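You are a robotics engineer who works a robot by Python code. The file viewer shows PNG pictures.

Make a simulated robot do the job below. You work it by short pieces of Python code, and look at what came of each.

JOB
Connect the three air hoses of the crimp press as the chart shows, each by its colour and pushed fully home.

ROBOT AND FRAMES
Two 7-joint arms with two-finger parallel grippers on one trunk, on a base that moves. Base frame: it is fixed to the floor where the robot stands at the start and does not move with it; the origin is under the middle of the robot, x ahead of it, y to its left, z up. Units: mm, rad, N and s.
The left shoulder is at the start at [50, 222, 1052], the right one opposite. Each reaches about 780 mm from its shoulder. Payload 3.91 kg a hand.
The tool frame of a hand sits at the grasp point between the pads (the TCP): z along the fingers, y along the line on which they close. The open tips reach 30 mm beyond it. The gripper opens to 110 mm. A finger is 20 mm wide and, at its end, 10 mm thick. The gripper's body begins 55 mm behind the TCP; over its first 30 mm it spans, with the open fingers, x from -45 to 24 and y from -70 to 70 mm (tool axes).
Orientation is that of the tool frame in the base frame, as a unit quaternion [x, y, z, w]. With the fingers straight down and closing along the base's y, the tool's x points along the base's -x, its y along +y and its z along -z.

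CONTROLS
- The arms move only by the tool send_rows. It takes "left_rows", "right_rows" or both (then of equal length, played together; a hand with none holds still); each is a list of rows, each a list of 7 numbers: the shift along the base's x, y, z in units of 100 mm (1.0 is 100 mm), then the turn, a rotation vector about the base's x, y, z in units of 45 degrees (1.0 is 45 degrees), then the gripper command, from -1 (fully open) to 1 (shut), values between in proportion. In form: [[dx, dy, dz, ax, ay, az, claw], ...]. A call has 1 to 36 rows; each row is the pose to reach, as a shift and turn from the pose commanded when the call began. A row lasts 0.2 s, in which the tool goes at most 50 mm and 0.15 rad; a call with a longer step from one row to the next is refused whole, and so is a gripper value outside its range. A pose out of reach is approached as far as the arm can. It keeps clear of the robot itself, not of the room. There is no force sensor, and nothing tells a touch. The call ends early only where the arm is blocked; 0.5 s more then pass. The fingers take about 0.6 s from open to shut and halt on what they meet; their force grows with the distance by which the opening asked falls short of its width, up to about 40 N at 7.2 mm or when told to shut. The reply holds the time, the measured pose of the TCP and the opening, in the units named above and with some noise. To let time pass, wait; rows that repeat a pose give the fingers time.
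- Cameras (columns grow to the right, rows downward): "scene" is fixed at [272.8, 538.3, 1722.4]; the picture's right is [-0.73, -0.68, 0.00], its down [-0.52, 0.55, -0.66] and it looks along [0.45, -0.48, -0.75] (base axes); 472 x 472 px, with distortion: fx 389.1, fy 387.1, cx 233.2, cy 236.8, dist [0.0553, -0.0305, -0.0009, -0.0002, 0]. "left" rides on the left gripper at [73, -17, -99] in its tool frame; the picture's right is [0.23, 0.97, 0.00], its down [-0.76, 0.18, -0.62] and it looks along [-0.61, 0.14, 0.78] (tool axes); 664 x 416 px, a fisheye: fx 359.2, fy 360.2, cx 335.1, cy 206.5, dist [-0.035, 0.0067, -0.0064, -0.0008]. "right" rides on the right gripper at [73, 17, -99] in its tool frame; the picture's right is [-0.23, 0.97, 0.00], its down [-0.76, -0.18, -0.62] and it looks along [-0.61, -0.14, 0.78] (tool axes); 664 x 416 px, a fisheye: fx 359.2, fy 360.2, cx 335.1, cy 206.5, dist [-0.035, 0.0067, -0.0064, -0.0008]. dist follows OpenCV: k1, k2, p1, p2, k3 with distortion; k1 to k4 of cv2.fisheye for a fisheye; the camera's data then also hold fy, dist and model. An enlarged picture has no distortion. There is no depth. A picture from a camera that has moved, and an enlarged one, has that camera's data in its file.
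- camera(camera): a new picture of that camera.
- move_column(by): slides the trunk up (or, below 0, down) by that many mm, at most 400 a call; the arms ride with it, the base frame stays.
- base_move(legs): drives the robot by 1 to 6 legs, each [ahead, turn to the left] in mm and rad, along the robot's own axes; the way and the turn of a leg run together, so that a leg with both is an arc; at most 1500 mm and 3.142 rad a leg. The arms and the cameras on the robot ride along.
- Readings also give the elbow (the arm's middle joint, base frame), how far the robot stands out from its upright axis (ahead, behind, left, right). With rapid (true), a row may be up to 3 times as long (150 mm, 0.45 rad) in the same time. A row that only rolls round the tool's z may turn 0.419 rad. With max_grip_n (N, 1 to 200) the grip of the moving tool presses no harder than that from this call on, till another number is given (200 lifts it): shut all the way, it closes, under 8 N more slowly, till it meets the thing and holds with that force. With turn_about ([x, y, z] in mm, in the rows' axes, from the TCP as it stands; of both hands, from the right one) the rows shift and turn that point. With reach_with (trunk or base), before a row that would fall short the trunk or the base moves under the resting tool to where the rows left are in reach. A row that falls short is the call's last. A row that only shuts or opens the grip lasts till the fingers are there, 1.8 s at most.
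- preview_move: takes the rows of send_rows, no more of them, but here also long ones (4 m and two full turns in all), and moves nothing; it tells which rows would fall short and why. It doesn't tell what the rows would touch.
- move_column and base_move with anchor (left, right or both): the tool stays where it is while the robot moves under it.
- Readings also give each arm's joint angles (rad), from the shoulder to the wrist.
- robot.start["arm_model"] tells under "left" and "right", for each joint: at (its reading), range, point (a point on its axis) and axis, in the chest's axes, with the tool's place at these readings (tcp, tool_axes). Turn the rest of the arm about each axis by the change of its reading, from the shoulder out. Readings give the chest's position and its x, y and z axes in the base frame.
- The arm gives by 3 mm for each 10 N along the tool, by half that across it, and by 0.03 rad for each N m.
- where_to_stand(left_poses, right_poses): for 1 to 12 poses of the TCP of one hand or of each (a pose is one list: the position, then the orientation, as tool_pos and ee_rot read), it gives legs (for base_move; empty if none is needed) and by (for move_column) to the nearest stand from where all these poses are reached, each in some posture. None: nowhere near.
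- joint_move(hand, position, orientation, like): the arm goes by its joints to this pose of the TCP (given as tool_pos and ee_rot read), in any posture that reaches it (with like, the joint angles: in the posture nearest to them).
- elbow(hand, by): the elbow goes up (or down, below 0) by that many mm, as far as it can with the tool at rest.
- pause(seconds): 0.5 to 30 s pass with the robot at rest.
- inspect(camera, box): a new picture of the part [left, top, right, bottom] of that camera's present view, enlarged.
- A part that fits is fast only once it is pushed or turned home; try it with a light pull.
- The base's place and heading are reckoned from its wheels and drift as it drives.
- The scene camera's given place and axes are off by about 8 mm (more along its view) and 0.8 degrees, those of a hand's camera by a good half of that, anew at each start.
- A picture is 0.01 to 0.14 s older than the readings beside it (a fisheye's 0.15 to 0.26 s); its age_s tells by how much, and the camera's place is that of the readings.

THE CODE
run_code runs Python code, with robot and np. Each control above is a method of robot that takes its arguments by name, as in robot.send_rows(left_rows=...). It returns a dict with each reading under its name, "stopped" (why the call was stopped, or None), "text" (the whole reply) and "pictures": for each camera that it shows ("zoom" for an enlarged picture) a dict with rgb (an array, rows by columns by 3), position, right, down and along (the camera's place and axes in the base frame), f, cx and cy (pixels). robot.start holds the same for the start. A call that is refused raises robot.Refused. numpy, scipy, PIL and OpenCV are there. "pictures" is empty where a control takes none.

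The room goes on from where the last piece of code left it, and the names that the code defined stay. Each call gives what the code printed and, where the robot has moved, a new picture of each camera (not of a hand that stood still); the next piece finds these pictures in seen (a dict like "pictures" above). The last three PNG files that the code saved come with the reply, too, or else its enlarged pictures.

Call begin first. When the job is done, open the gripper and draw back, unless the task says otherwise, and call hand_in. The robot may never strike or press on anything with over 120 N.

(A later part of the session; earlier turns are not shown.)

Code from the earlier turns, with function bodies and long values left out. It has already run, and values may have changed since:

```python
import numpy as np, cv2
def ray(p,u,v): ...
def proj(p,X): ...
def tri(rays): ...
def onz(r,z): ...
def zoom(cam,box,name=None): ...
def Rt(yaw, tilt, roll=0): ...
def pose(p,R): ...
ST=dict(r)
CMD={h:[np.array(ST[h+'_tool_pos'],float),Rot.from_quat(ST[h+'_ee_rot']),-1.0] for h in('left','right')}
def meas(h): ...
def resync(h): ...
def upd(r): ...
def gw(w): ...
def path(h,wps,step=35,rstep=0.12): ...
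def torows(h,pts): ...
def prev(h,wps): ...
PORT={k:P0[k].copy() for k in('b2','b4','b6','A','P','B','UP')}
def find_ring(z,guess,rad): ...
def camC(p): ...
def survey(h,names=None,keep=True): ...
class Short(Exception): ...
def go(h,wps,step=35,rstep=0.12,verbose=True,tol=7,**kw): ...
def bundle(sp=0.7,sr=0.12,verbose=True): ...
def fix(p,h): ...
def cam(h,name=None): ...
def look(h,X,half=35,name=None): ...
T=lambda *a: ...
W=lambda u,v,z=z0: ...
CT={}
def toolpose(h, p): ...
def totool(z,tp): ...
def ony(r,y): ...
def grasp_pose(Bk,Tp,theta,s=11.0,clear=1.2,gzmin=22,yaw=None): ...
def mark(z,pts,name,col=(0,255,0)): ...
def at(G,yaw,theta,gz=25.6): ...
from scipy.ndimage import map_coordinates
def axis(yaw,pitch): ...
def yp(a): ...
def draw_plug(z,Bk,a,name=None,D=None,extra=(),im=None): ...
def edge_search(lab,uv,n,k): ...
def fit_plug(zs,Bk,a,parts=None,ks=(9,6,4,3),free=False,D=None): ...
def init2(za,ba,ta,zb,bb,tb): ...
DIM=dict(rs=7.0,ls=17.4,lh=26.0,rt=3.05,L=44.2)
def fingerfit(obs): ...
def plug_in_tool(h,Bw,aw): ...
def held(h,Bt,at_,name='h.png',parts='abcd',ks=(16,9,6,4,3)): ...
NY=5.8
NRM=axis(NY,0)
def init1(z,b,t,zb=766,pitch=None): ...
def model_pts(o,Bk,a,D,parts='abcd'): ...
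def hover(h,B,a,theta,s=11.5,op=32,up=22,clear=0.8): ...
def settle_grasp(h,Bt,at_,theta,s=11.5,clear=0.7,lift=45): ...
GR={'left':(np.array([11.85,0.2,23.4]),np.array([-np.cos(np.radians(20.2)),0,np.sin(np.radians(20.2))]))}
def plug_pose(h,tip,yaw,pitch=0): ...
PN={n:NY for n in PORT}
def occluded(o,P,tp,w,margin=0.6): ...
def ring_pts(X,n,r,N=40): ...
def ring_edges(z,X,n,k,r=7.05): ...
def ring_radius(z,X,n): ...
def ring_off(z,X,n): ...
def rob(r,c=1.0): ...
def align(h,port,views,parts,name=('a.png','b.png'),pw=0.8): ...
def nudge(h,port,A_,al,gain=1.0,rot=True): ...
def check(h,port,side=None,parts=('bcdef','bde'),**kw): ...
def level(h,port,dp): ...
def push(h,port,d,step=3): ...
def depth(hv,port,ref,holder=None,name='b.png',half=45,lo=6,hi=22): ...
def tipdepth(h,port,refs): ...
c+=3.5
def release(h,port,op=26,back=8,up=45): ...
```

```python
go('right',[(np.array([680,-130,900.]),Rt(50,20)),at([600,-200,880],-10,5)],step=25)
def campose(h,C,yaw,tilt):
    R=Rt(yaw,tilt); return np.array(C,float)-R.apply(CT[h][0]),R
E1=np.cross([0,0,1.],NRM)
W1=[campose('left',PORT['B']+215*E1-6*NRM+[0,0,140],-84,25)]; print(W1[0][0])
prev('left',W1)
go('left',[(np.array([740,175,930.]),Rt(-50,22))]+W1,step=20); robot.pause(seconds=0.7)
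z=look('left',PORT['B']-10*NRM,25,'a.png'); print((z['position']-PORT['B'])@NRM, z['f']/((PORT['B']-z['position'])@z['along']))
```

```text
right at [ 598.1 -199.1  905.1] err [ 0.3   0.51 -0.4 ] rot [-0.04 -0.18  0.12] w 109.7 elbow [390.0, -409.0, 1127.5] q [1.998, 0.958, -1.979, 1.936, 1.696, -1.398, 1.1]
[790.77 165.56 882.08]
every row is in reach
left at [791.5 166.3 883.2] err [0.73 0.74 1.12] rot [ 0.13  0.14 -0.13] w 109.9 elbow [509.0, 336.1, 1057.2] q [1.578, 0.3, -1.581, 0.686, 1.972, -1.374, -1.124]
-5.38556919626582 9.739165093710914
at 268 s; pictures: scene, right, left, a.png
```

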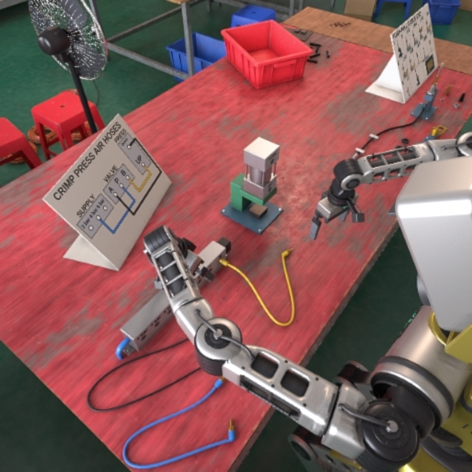

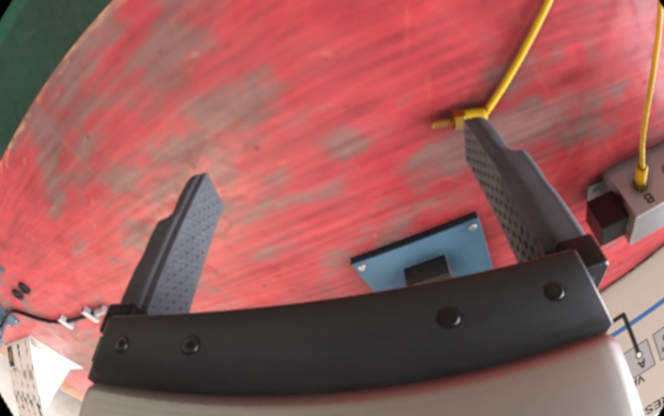

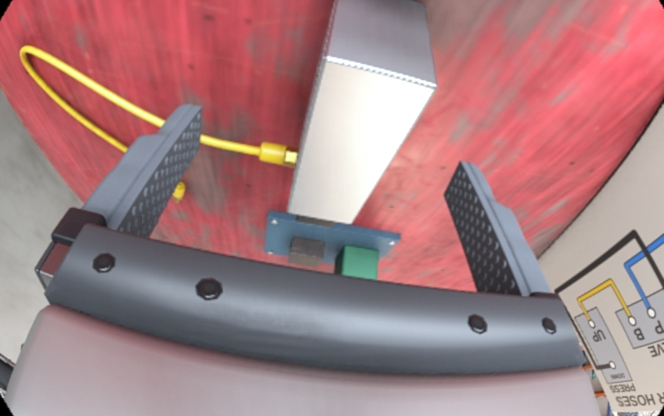

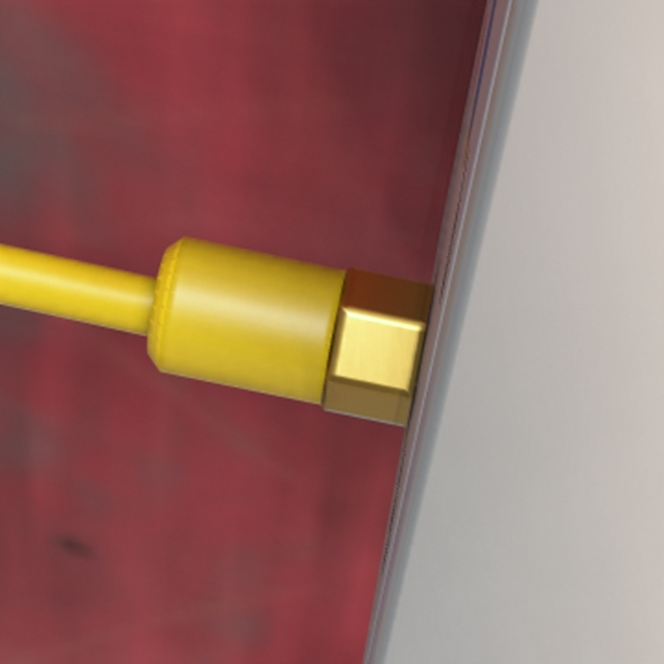

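```python
go('left',[(np.array([700,220,950.]),Rt(-50,22))],step=25)
p=cam('right'); c0=onz(ray(p,462,120),768); print(c0)
go('right',[at([c0[0]+10,c0[1]-10,840],-30,0)],step=25); robot.pause(seconds=0.7)
za=look('right',c0,40,'a.png')
```

```text
left at [699.3 219.5 950.1] err [-0.7 -0.5  0.1] rot [-0.19 -0.31 -0.02] w 109.9 elbow [435.7, 463.7, 1111.2] q [1.845, 0.791, -1.737, 1.585, 1.798, -1.211, -0.098]
[ 676.34 -123.76  768.  ]
right at [ 687.7 -133.2  865.2] err [ 1.36  0.56 -0.4 ] rot [-0.08  0.14 -0.13] w 109.7 elbow [470.8, -320.6, 1113.4] q [1.815, 0.555, -1.962, 1.414, 1.824, -1.354, 1.316]
at 271 s; pictures: scene, right, left, a.png
```

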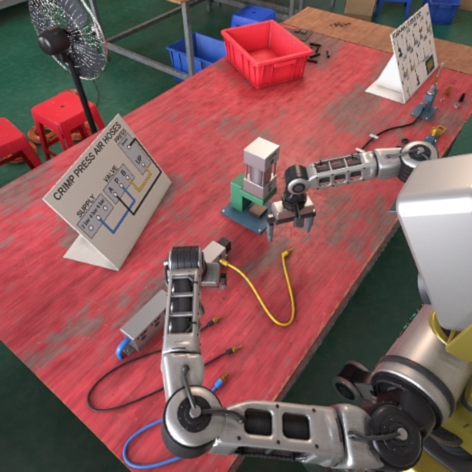

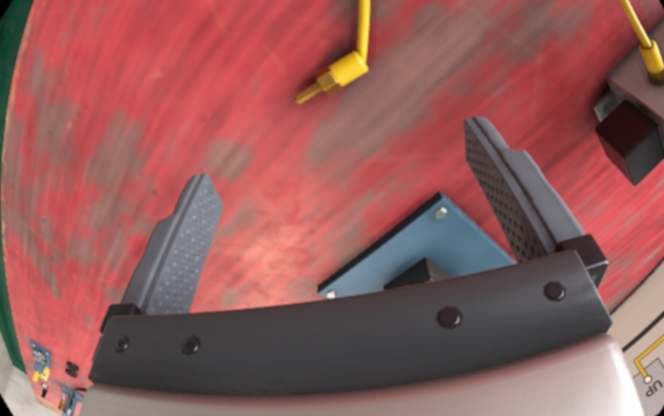

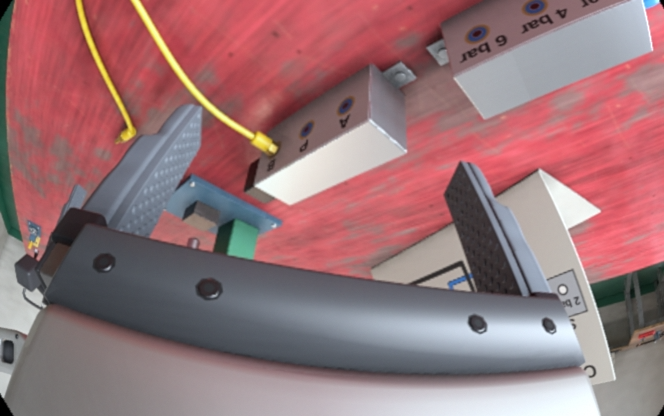

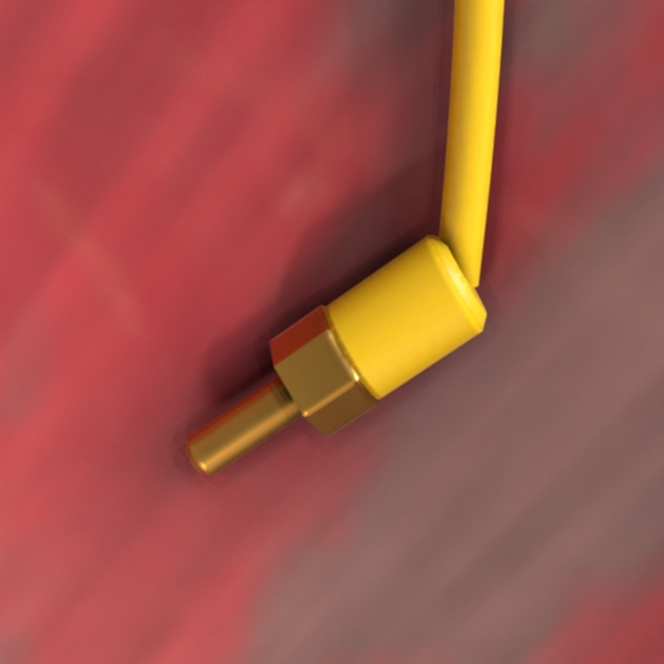

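```python
B,a=init1(za,(462,278),(195,462),pitch=12); B,a,_,_=fit_plug([za],B,a,ks=(14,9,6,4,3)); draw_plug(za,B,a,'c.png')
pg,Rg=grasp_pose(B,B+a,12,s=13); prev('right',[(pg+[0,0,65],Rg),(pg,Rg)])
B2,a2,Bt,at_,gz,pg=hover('right',B,a,12,s=13,op=30)
```

```text
fit back [ 680.03 -103.64  765.5 ] tip [ 672.   -147.07  767.16] yaw,pitch [-100.48    2.15] med res 0.04 off [] {}
yaw -100.5 pitch 2.2 G [ 677.67 -116.41  765.99] gz 26.2
every row is in reach
yaw -100.5 pitch 2.2 G [ 677.67 -116.41  765.99] gz 25.8
right at [ 679.7 -110.5  812.7] err [ 1.05  0.64 -0.52] rot [ 0.19  0.1  -0.05] w 29.6 elbow [497.3, -261.4, 1107.6] q [1.798, 0.342, -2.145, 1.344, 1.812, -1.335, 2.653]
fit back [ 680.07 -105.29  765.25] tip [ 672.52 -148.77  767.65] yaw,pitch [-99.85   3.11] med res 0.07 off [] {}
in tool: back [15.98 -1.37 44.41] G [ 4.62 -1.24 46.17] axis [-0.99  0.01  0.15] tau 8.8
at 275 s; pictures: scene, right, c.png, b.png
```

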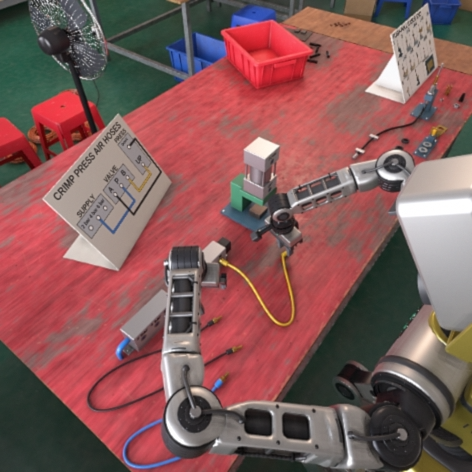

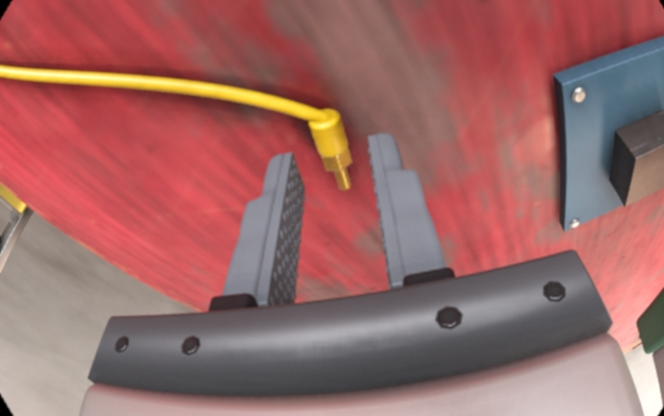

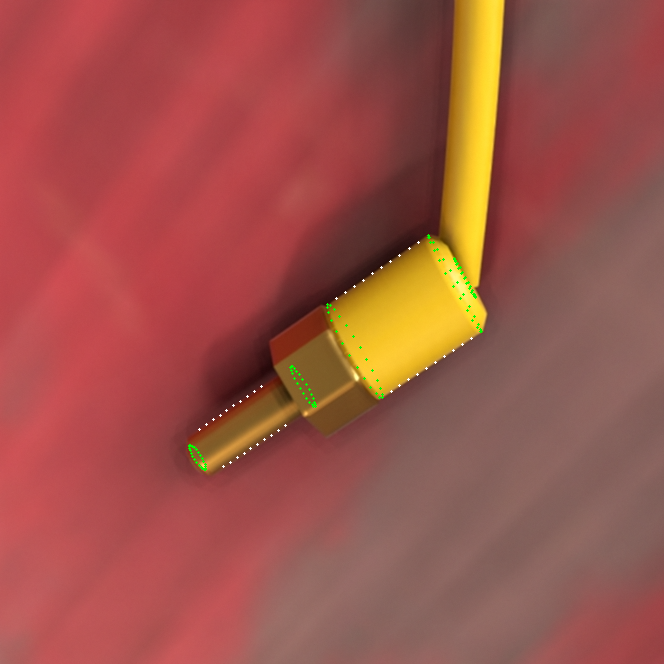

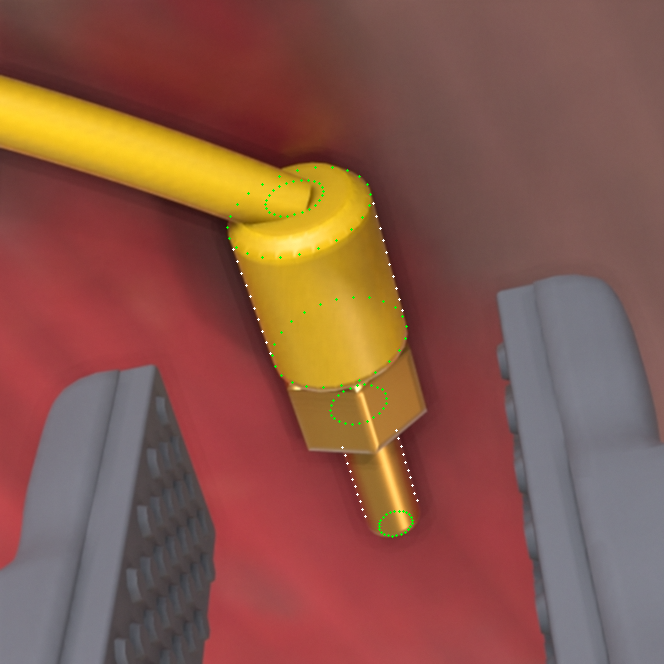

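```python
pg,Rg=grasp_pose(B2,B2+a2,29.5,s=11); prev('right',[(pg+[0,0,65],Rg),(pg,Rg)])
B2,a2,Bt,at_,gz,pg=hover('right',B2,a2,29.5,s=11,op=28)
Bt,at_=settle_grasp('right',Bt,at_,29.5,s=11,clear=1.2)
zoom('scene',[190,200,350,360],'c.png');
```

```text
yaw -99.9 pitch 3.1 G [ 678.19 -116.11  765.85] gz 29.2
every row is in reach
yaw -99.9 pitch 3.1 G [ 678.19 -116.11  765.85] gz 28.7
right at [ 681.3 -100.5  813.7] err [0.69 1.68 0.87] rot [0.08 0.13 0.17] w 27.6 elbow [509.8, -196.9, 1101.6] q [1.772, 0.106, -2.232, 1.15, 1.805, -1.552, 2.658]
fit back [ 680.08 -105.93  767.03] tip [ 672.45 -149.42  769.18] yaw,pitch [-99.94   2.78] med res 0.05 off [] {}
in tool: back [20.25 -1.48 42.59] G [ 9.96 -1.55 47.75] axis [-0.89 -0.01  0.45] tau 26.6
gz 28.47656761275154
right at [ 679.  -102.2  794.5] err [-0.03  0.03  0.37] rot [ 0.06 -0.03  0.21] w 27.6 elbow [514.6, -196.8, 1085.0] q [1.716, 0.113, -2.21, 1.136, 1.754, -1.543, 2.674]
fit back [ 679.63 -104.76  766.35] tip [ 671.91 -148.23  768.46] yaw,pitch [-100.07    2.75] med res 0.14 off [] {}
in tool: back [11.28 -0.54 25.7 ] G [ 1.   -0.6  30.86] axis [-0.89 -0.01  0.45] tau 26.7
right at [ 680.1 -101.8  790.1] err [ 1.62  0.14 -1.44] rot [0.08 0.13 0.17] w 27.6 elbow [515.8, -195.5, 1083.5] q [1.712, 0.112, -2.211, 1.138, 1.752, -1.539, 2.677]
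fit back [ 681.04 -103.8   765.94] tip [ 673.39 -147.28  767.99] yaw,pitch [-99.98   2.67] med res 0.11 off [] {}
in tool: back [ 9.54  0.39 23.65] G [-0.73  0.32 28.81] axis [-0.89 -0.01  0.45] tau 26.7
at 279 s; pictures: scene, right, b.png, a.png, c.png
```

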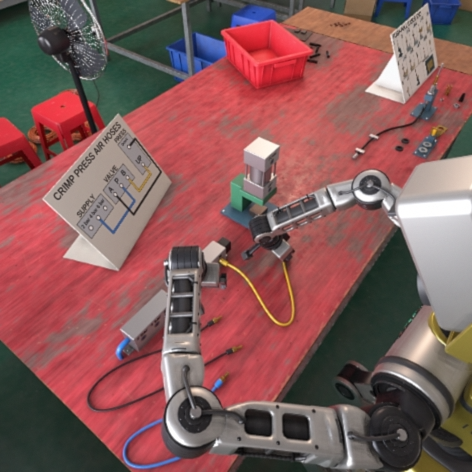

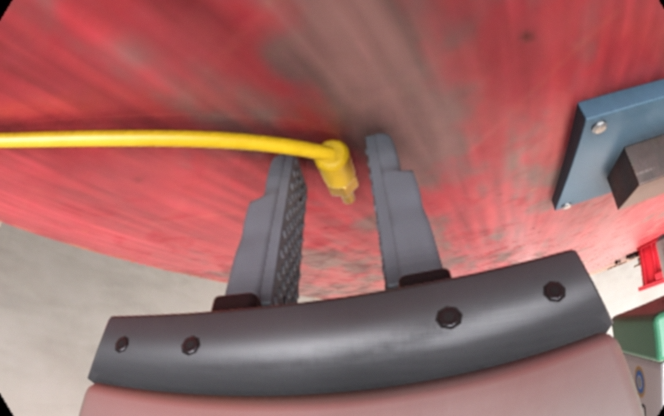

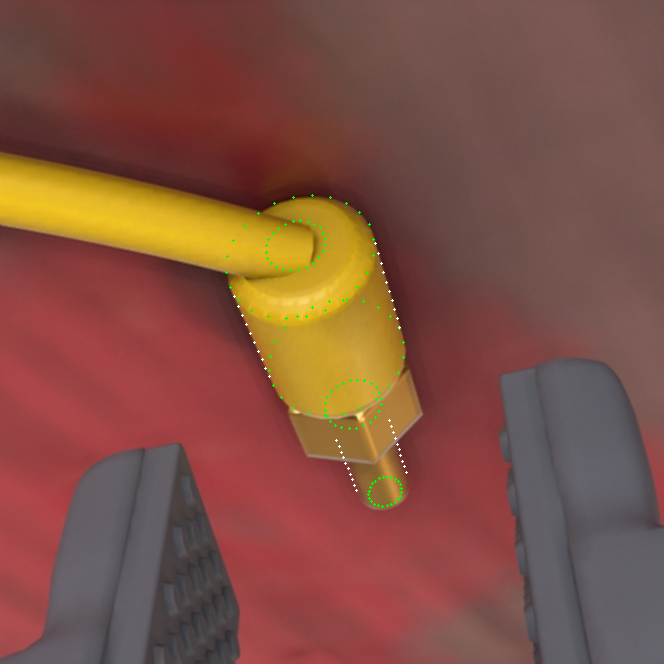

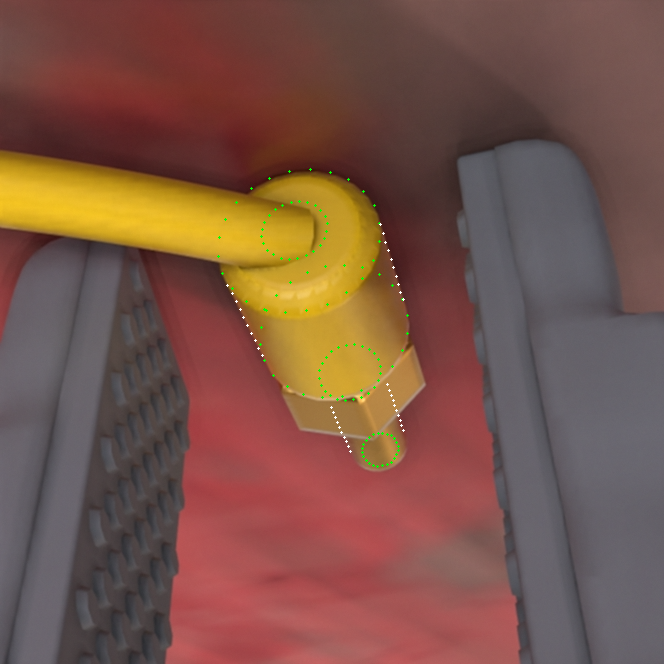

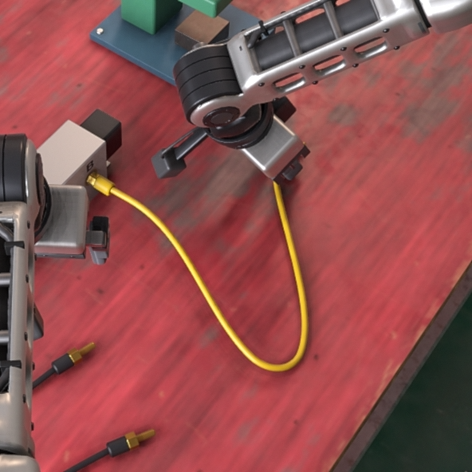

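```python
go('right',[(CMD['right'][0]+[0,0,-1.3],None)]); robot.pause(seconds=0.5)
Bt,at_,z=held('right',Bt+CMD['right'][1].inv().apply([0,0,1.0]),at_,'a.png')
go('right',[(None,None,1.0)],max_grip_n=200); robot.pause(seconds=0.5)
go('right',[(CMD['right'][0]+[0,0,40],None)],step=12); robot.pause(seconds=0.6)
Bt2,at2,z=held('right',Bt*[1,0,1],at_,'b.png',parts='bcdef',ks=(9,6,4,3))
```

```text
right at [ 680.1 -101.7  789.7] err [ 1.62  0.24 -0.54] rot [0.08 0.13 0.17] w 27.6 elbow [515.8, -195.5, 1083.5] q [1.71, 0.112, -2.211, 1.138, 1.751, -1.539, 2.677]
fit back [ 680.95 -103.92  765.82] tip [ 673.25 -147.39  767.86] yaw,pitch [-100.04    2.65] med res 0.09 off [] {}
in tool: back [ 9.3   0.39 23.54] G [-0.97  0.32 28.71] axis [-0.89 -0.01  0.45] tau 26.7
right at [ 680.3 -101.3  789.8] err [ 1.82  0.64 -0.44] rot [ 0.06 -0.07  0.05] w 12.9 elbow [515.8, -195.5, 1083.5] q [1.71, 0.11, -2.211, 1.136, 1.751, -1.539, 2.679]
right at [ 678.9 -101.   829.1] err [ 0.42  0.94 -1.14] rot [0.15 0.04 0.19] w 12.9 elbow [512.1, -202.6, 1106.2] q [1.784, 0.14, -2.171, 1.185, 1.77, -1.602, 2.67]
code24:11: RuntimeWarning: invalid value encountered in sqrt
  c=r/rho; sn=np.sqrt(1-c*c)
fit back [ 679.32 -105.73  803.47] tip [ 671.59 -149.22  804.95] yaw,pitch [-100.08    1.91] med res 0.26 off [] {}
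in tool: back [ 8.79 -0.07 23.68] G [-1.41 -0.16 28.98] axis [-0.89 -0.01  0.46] tau 27.5
at 283 s; pictures: scene, right, a.png, b.png
```

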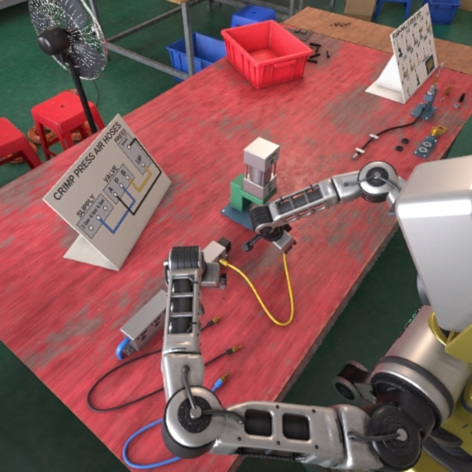

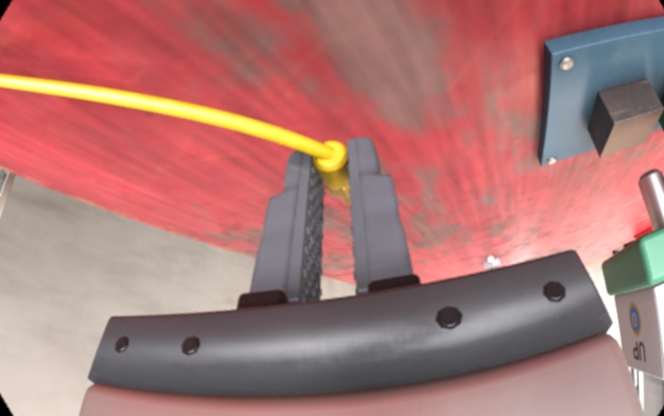

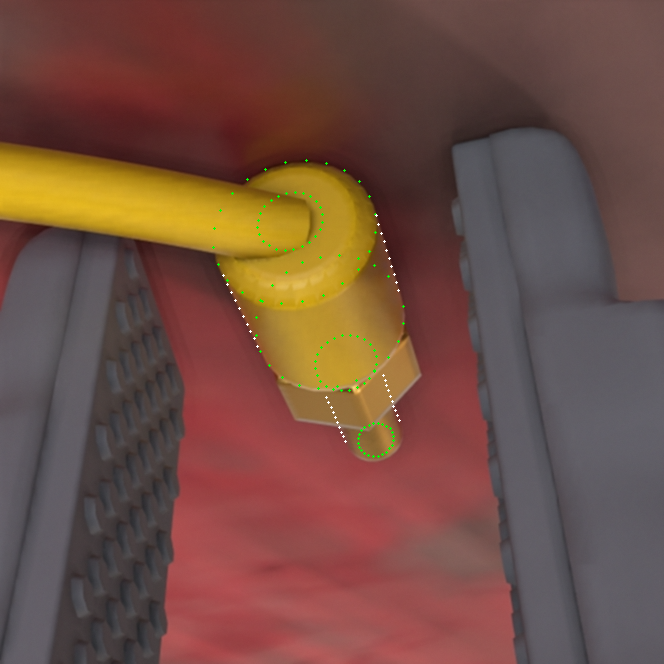

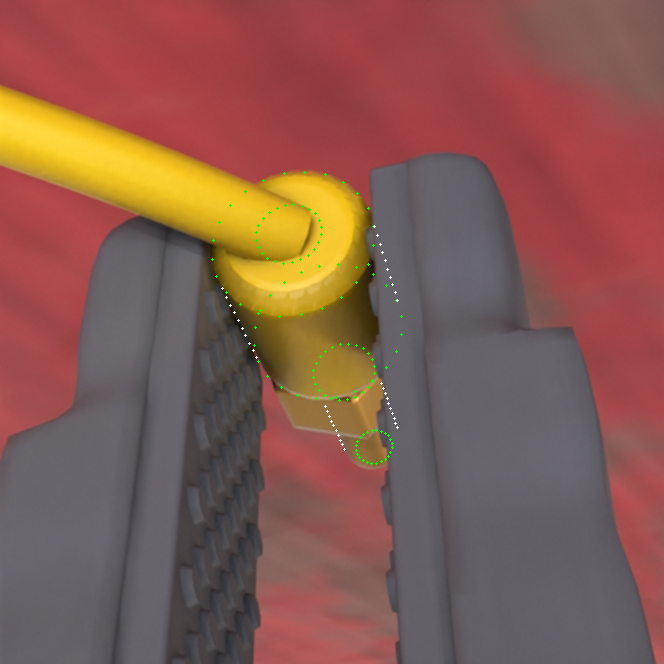

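```python
GR['right']=(np.array([9.1,0.0,23.6]),np.array([-np.cos(np.radians(27.1)),0,np.sin(np.radians(27.1))]))
W1=[at([670,-160,850],-50,29,28.7),at([690,-200,890],NY,27,28.7),plug_pose('right',PORT['UP']-25*NRM,NY)]
prev('right',W1)
go('right',W1,step=15,rstep=0.07)
go('left',[(np.array([700,110,970.]),Rt(-55,30)),(np.array([715,0,960.]),Rt(-62,35))],step=25); robot.pause(seconds=0.7)
look('left',PORT['UP']-40*NRM+[0,0,50],120,'c.png')
def check(h,port,side=None,parts=('bcdef','bde'),al=-5,**kw):
    n=axis(PN[port],0); vs=[look(h,PORT[port]+(al-14)*n,30)]
    if side: vs.append(look(side,PORT[port]+(al/2-14)*n,38-al/3))
    return align(h,port,vs,parts[:len(vs)],**kw)
A_=check('right','UP','left',al=-25)
```

```text
every row is in reach
right at [ 746.4 -198.6  926.9] err [0.33 1.43 0.81] rot [-0.12  0.11  0.07] w 12.9 elbow [427.9, -372.4, 1145.3] q [2.018, 0.761, -2.101, 1.555, 1.599, -0.991, 0.689]
left at [715.3  -1.5 960.1] err [ 0.3 -1.5  0.1] rot [0.13 0.04 0.06] w 109.9 elbow [505.1, 338.3, 1109.5] q [1.749, 0.304, -1.642, 1.36, 1.758, -0.981, -0.033]
tip: along -23.89 left 0.20 up -1.35 | yaw err -0.17 pitch -0.87 ring n [14, 40] offs [ 0.28  0.49  0.25 -2.62 -1.47 -0.3 ] | in tool [ 8.65 -0.14 24.07] [-0.88 -0.    0.47] tau 27.9
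at 293 s; pictures: scene, right, left, c.png, a.png, b.png
```

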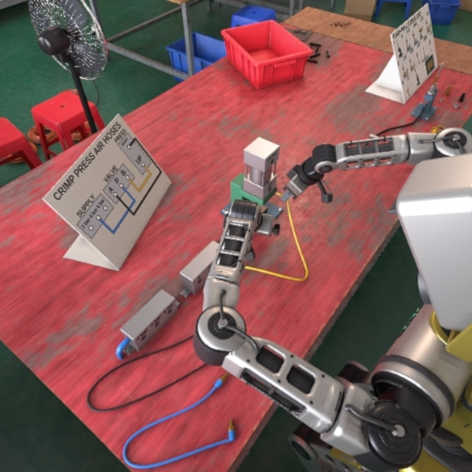

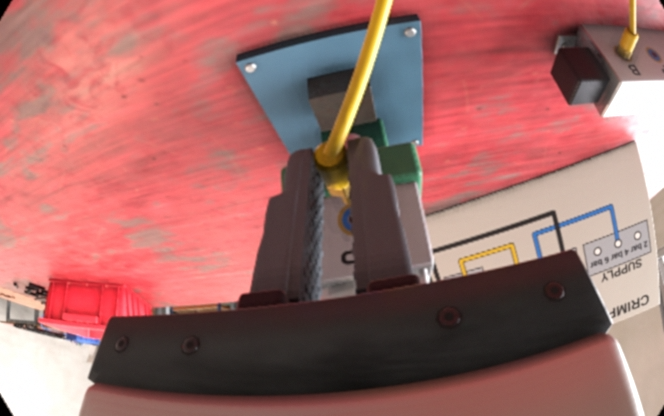

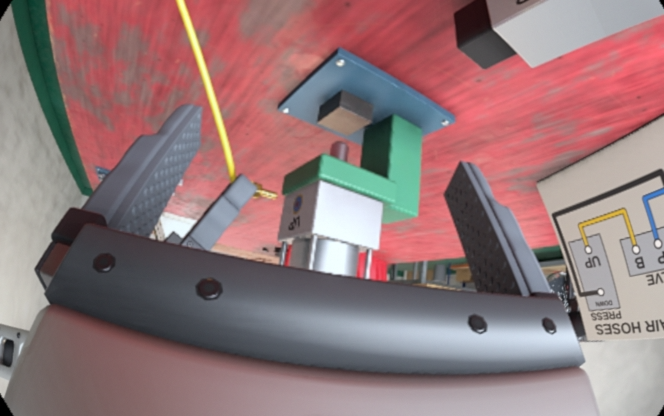

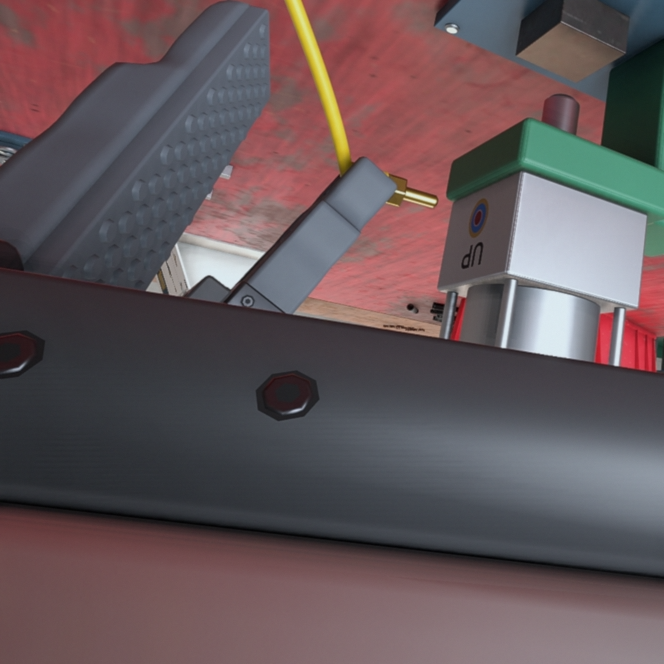

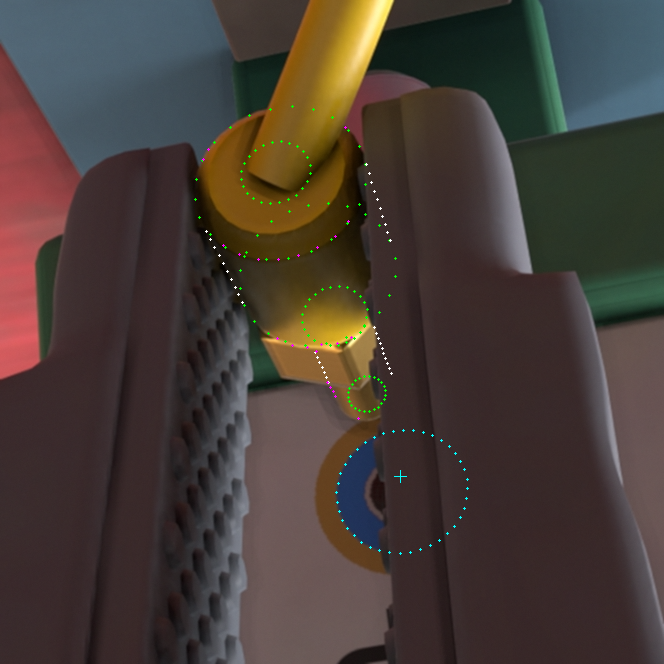

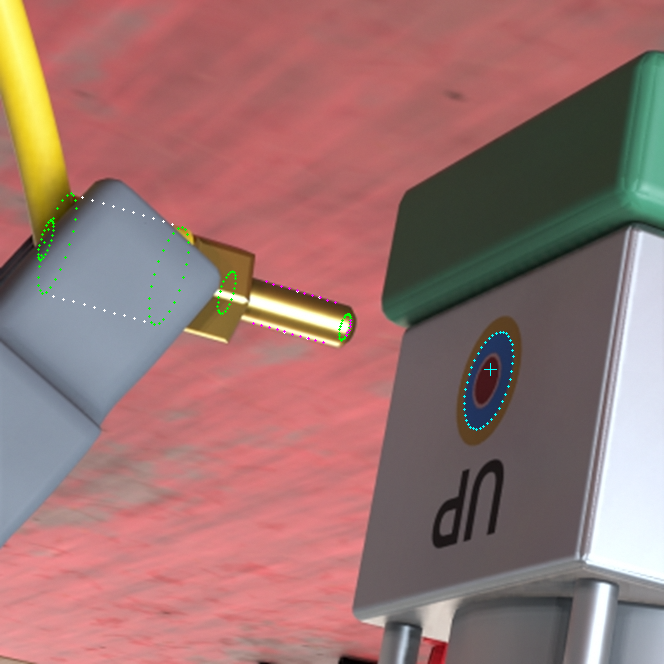

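```python
GR['right']=(A_['Bt'],A_['at'])
nudge('right','UP',A_,-7); A_=check('right','UP','left',al=-7)
nudge('right','UP',A_,-2.5,rot=False); A_=check('right','UP','left',al=-3)
zoom('scene',[225,125,345,245],'c.png');
```

```text
right at [ 764.8 -197.4  926.8] err [2.28 1.3  0.09] rot [-0.18  0.28 -0.1 ] w 12.9 elbow [437.5, -360.2, 1141.3] q [1.984, 0.724, -2.084, 1.478, 1.609, -0.979, 0.654]
tip: along -6.62 left -0.54 up 0.49 | yaw err -0.27 pitch -0.33 ring n [14, 40] offs [ 0.24  0.17  1.05 -2.46 -1.63 -0.46] | in tool [ 8.76 -0.1  23.82] [-0.88 -0.01  0.47] tau 28.0
right at [ 767.4 -196.2  926.4] err [0.83 1.54 0.18] rot [-0.2   0.28  0.01] w 12.9 elbow [440.2, -359.1, 1142.7] q [1.976, 0.712, -2.08, 1.459, 1.613, -0.977, 0.648]
tip: along -2.90 left 0.55 up -0.41 | yaw err -0.18 pitch -0.44 ring n [15, 35] offs [-0.23  0.57 -0.43 -2.5  -1.56 -0.43] | in tool [ 8.78 -0.16 23.88] [-0.88 -0.01  0.47] tau 28.1
at 296 s; pictures: scene, right, a.png, b.png, c.png
```

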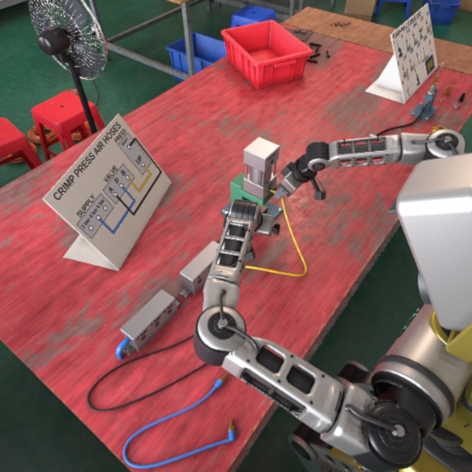

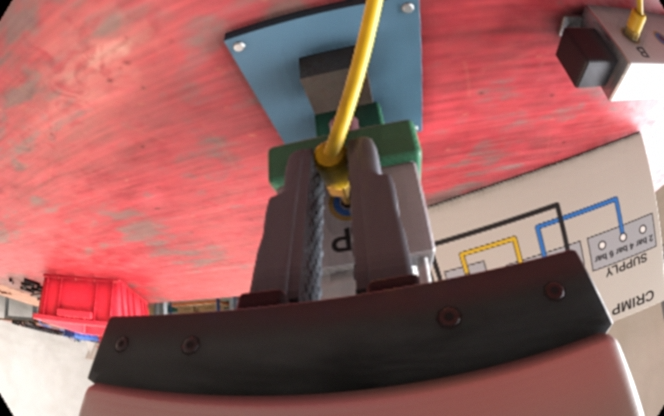

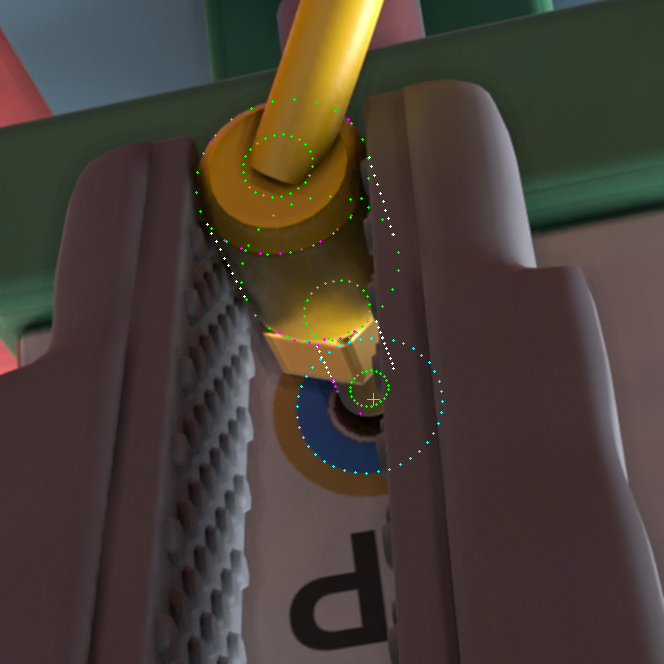

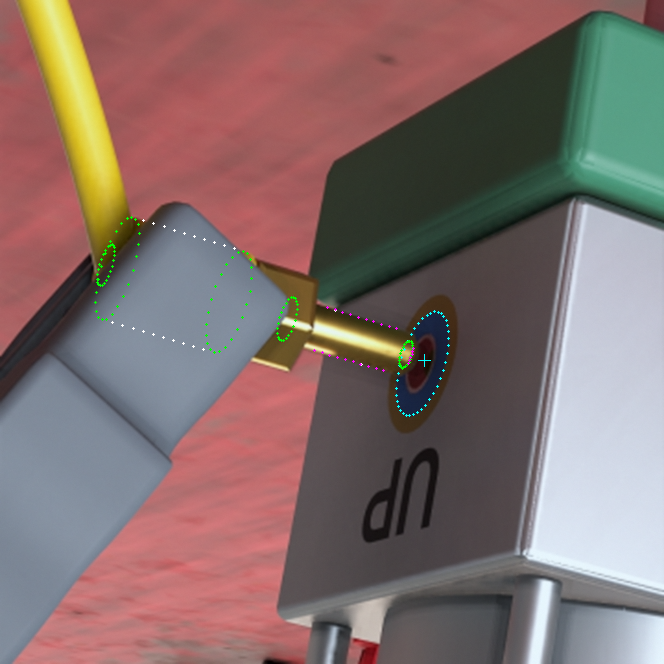

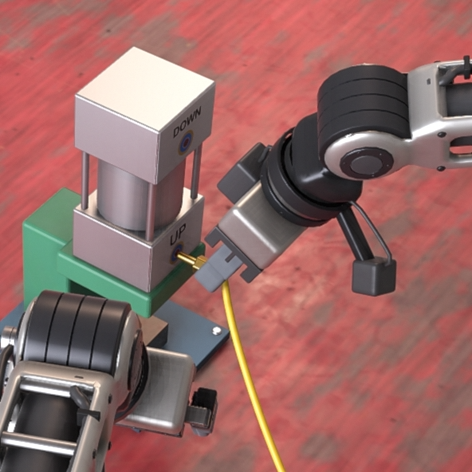

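```python
nudge('right','UP',A_,6,gain=0.7,rot=False); c=6; A_=check('right','UP','left',al=0)
if A_['al']>2.5:
    push('right','UP',6); c+=6; A_=check('right','UP','left',al=0)
```

```text
right at [ 775.7 -197.4  927.8] err [ 0.24 -0.18  1.29] rot [-0.21  0.39  0.01] w 12.9 elbow [443.9, -355.7, 1142.1] q [1.96, 0.693, -2.07, 1.415, 1.627, -0.981, 0.62]
tip: along 6.07 left -0.48 up 0.07 | yaw err -0.34 pitch 0.46 ring n [11, 34] offs [-1.58  0.11 -0.17 -2.46 -1.68 -0.42] | in tool [ 8.69 -0.16 24.01] [-0.89 -0.01  0.45] tau 27.0
right at [ 780.5 -196.   926.7] err [-0.93  0.62  0.19] rot [-0.18  0.39 -0.1 ] w 12.9 elbow [448.6, -349.8, 1138.3] q [1.948, 0.674, -2.061, 1.377, 1.639, -0.986, 0.6]
tip: along 10.86 left 2.24 up 0.82 | yaw err 2.76 pitch 0.72 ring n [10, 34] offs [-0.93 -0.49 -0.2  -2.45 -1.61 -0.46] | in tool [ 8.28 -0.11 24.53] [-0.89  0.05  0.45] tau 26.6
at 299 s; pictures: scene, right, a.png, b.png
```

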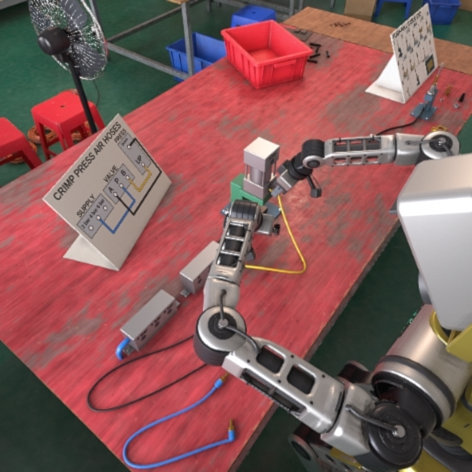

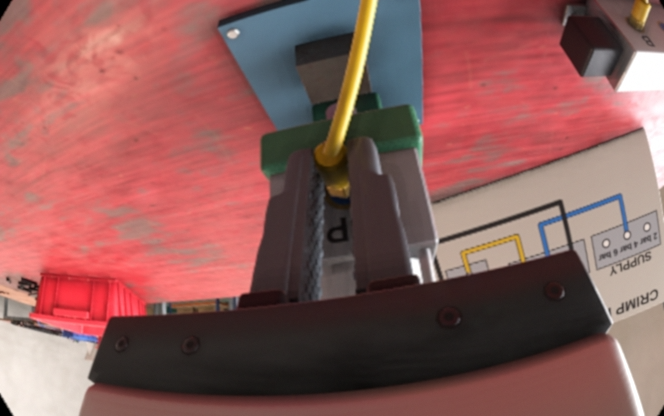

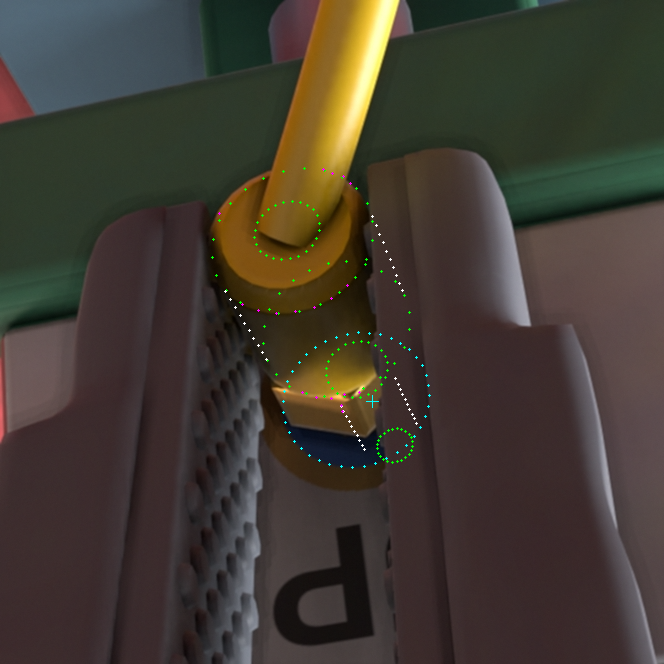

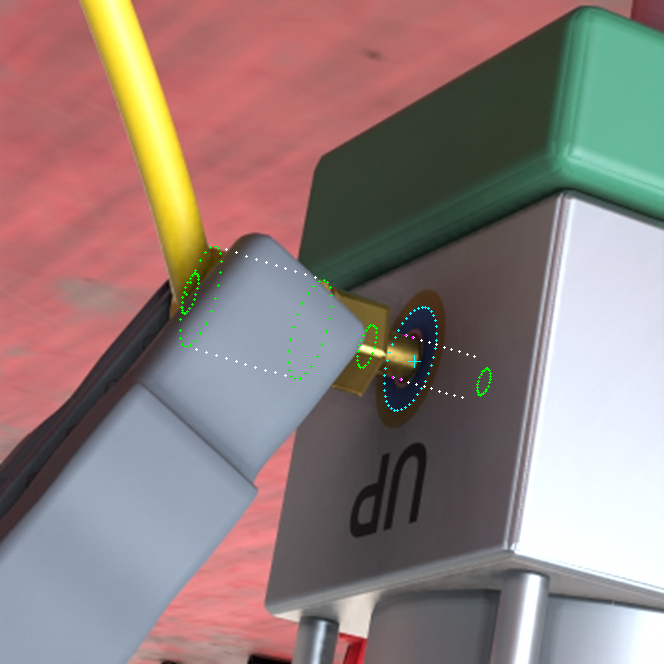

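```python
r=robot.pause(seconds=0.5); upd(r); print(r['text']); print('c',c,'cmd',CMD['right'][0],GR['right'])
look('left',PORT['UP']-14*NRM,38,'b.png'); look('right',PORT['UP']-14*NRM,30,'a.png');
```

```text
clock: 299.6
left_tool_pos: [714.0, 0.4, 960.2]
left_ee_rot: [0.491, 0.818, -0.154, 0.257]
left_width: 109.9
left_joint angles: [1.747, 0.305, -1.642, 1.365, 1.756, -0.977, -0.031]
left_elbow: [504.7, 340.7, 1109.7]
right_tool_pos: [780.5, -196.0, 926.7]
right_ee_rot: [-0.05, 0.97, 0.011, 0.238]
right_width: 12.9
right_joint angles: [1.948, 0.674, -2.061, 1.379, 1.639, -0.986, 0.6]
right_elbow: [448.6, -349.8, 1138.3]
trunk travel left (down, up): [-297.0, 185.0]
robot x, y, heading: [169.9, 46.4, -0.004]
stands out: [636.0, 293.0, 356.0, 467.0]
chest position: [168.7, 44.5, 1057.2]
chest axes: [[1.0, -0.0011, 0.0005], [0.0011, 1.0, 0.0], [-0.0005, 0.0, 1.0]]
c 12 cmd [ 781.43 -196.62  926.51] (array([ 8.65, -0.14, 24.07]), array([-0.88, -0.  ,  0.47]))
at 300 s; pictures: scene, b.png, a.png
```

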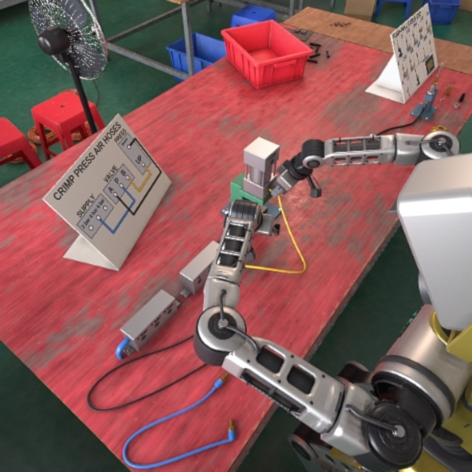

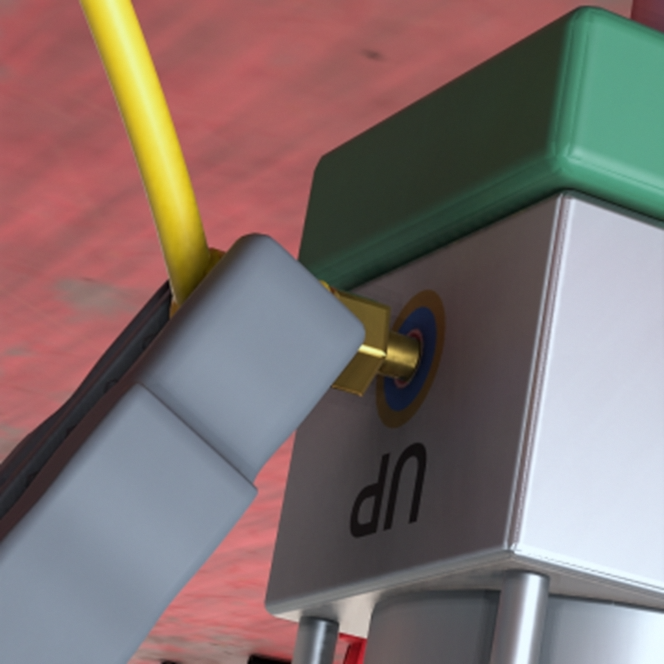

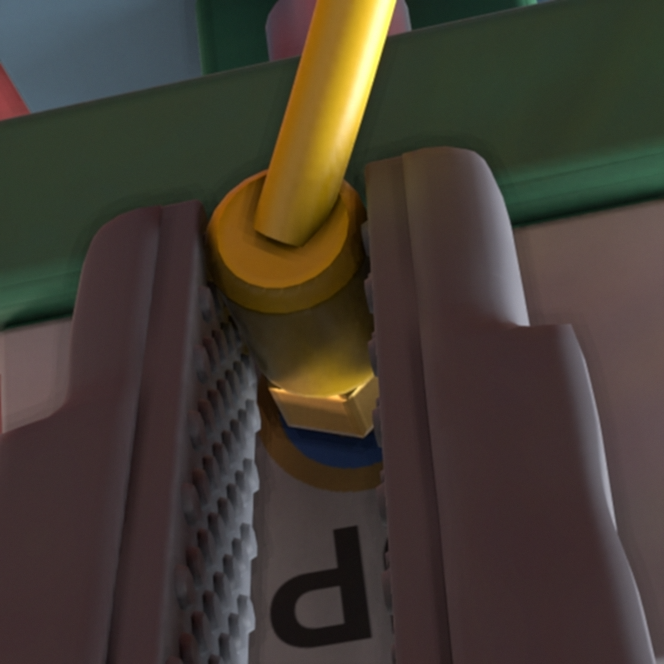

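```python
def drive(h,port,c,d0,steps=(4,3,2,2,2,1.5,1.5),maxlag=10.5):
    n=axis(PN[port],0); s0=meas(h)[0]@n; last=d0
    for i,d in enumerate(steps):
        if i==1: level(h,port,0.7)
        go(h,[(CMD[h][0]+d*n,None)],step=3,tol=16,verbose=False); upd(robot.pause(seconds=0.5)); c+=d
        p,R=meas(h); dep=d0+p@n-s0
        print('cmd %.1f depth~%.1f'%(c,dep),'err',p-CMD[h][0],'rot',np.degrees((R*CMD[h][1].inv()).as_rotvec()),'w',ST[h+'_width'])
        if c-dep>maxlag or (dep>16.3 and dep-last<0.35 and c-dep>7): break
        last=dep
    return c,dep
c,dep=drive('right','UP',c,11.0)
look('left',PORT['UP']-14*NRM,38,'b.png'); look('right',PORT['UP']-14*NRM,30,'a.png'); zoom('scene',[225,125,345,245],'c.png');
```

```text
cmd 16.0 depth~12.9 err [-3.01  0.01 -0.31] rot [-0.18  0.86 -0.21] w 12.9
cmd 19.0 depth~13.3 err [-5.29 -0.06  0.33] rot [-0.46  0.71 -0.16] w 12.9
cmd 21.0 depth~15.3 err [-5.18 -0.56  0.13] rot [-0.34  0.61 -0.13] w 12.9
cmd 23.0 depth~16.3 err [-6.27 -0.16  0.13] rot [-0.46  0.71 -0.16] w 12.9
cmd 25.0 depth~16.4 err [-8.16 -0.36  0.23] rot [-0.46  0.85 -0.16] w 12.9
at 305 s; pictures: scene, right, b.png, a.png, c.png
```

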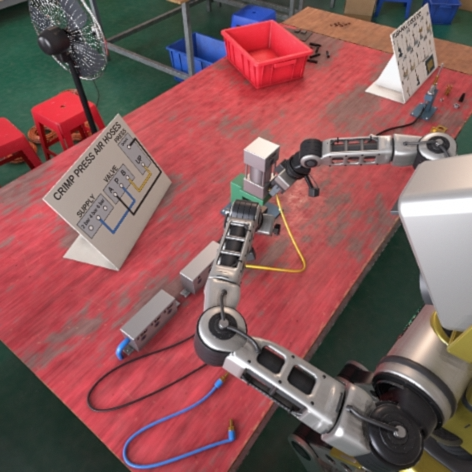

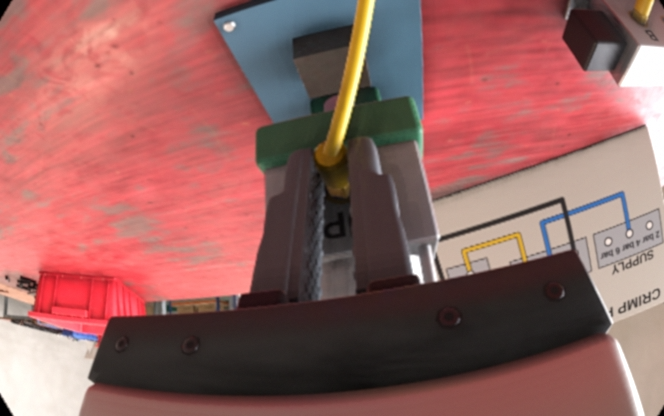

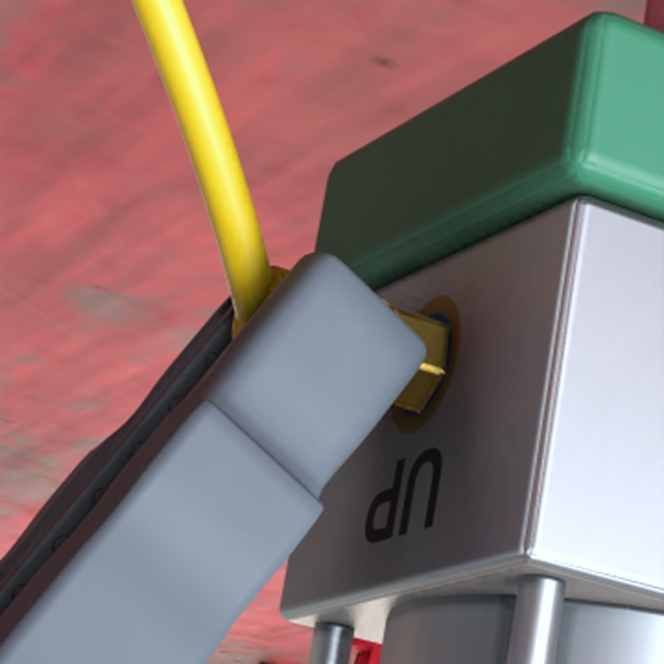

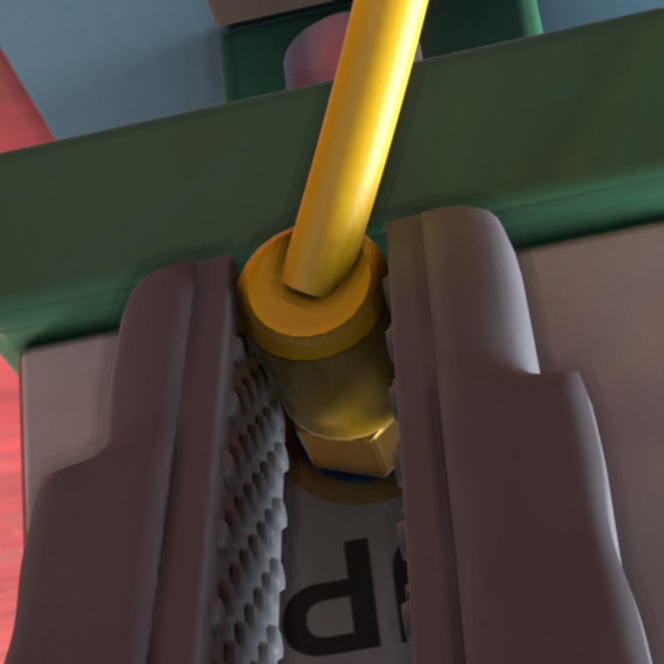

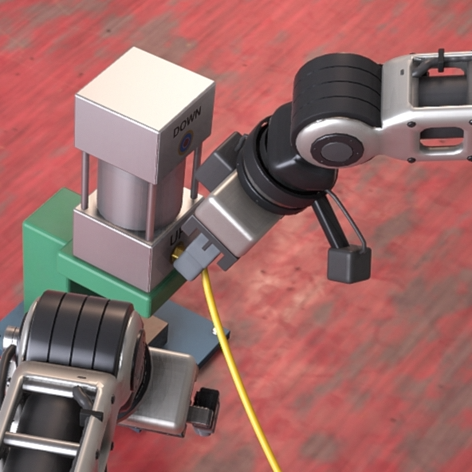

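```python
def pulltest(h,port,c,dep,extra=1.5):
    n=axis(PN[port],0); s0=meas(h)[0]@n
    for lab,d in(('more',extra),('neutral',-(c+extra-dep)),('pull',-3.5),('neutral',3.5)):
        go(h,[(CMD[h][0]+d*n,None)],step=3,tol=16,verbose=False); upd(robot.pause(seconds=0.5)); p,R=meas(h)
        print(lab,'hand moved %.2f'%(p@n-s0),'lag %.1f'%((CMD[h][0]-p)@n))
pulltest('right','UP',c,dep)
release('right','UP',op=28,back=14,up=45)
go('right',[(CMD['right'][0]+[-90,-80,40],None,gw(110))],step=20)
W1=[campose('left',PORT['UP']+260*E1-12*NRM+[0,0,100],-84,25)]; print(W1[0][0]); prev('left',W1)
look('left',PORT['UP']-10*NRM,30,'b.png');
```

```text
more hand moved 0.20 lag 9.5
neutral hand moved -0.40 lag -0.0
pull hand moved 0.49 lag -4.4
neutral hand moved 0.58 lag -1.0
right at [ 760.4 -198.7  969.8] err [ 0.76  0.13 -1.27] rot [ 0.16  0.05 -0.13] w 27.8 elbow [427.5, -364.8, 1157.4] q [2.059, 0.737, -2.047, 1.48, 1.655, -1.054, 0.625]
right at [ 669.5 -279.8 1009.9] err [-0.14 -0.97 -1.17] rot [ 0.25 -0.08  0.01] w 110.2 elbow [336.2, -440.2, 1144.3] q [2.288, 1.122, -2.065, 1.796, 1.642, -1.229, 0.543]
[806.75 -41.16 943.67]
left hand would fall short: row 1 (row 1: the arm is stretched; short by 29.0 mm and 0.122 rad; no clear posture reaches the last pose from here; it does with the base 100.0 mm ahead and 0.0 to the left; it does with the tool turned by [-0.332, -0.367, 0.157] rad about the base axes; with reach_with the robot looks for a place from which the rows are in reach)
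at 316 s; pictures: scene, right, b.png
```

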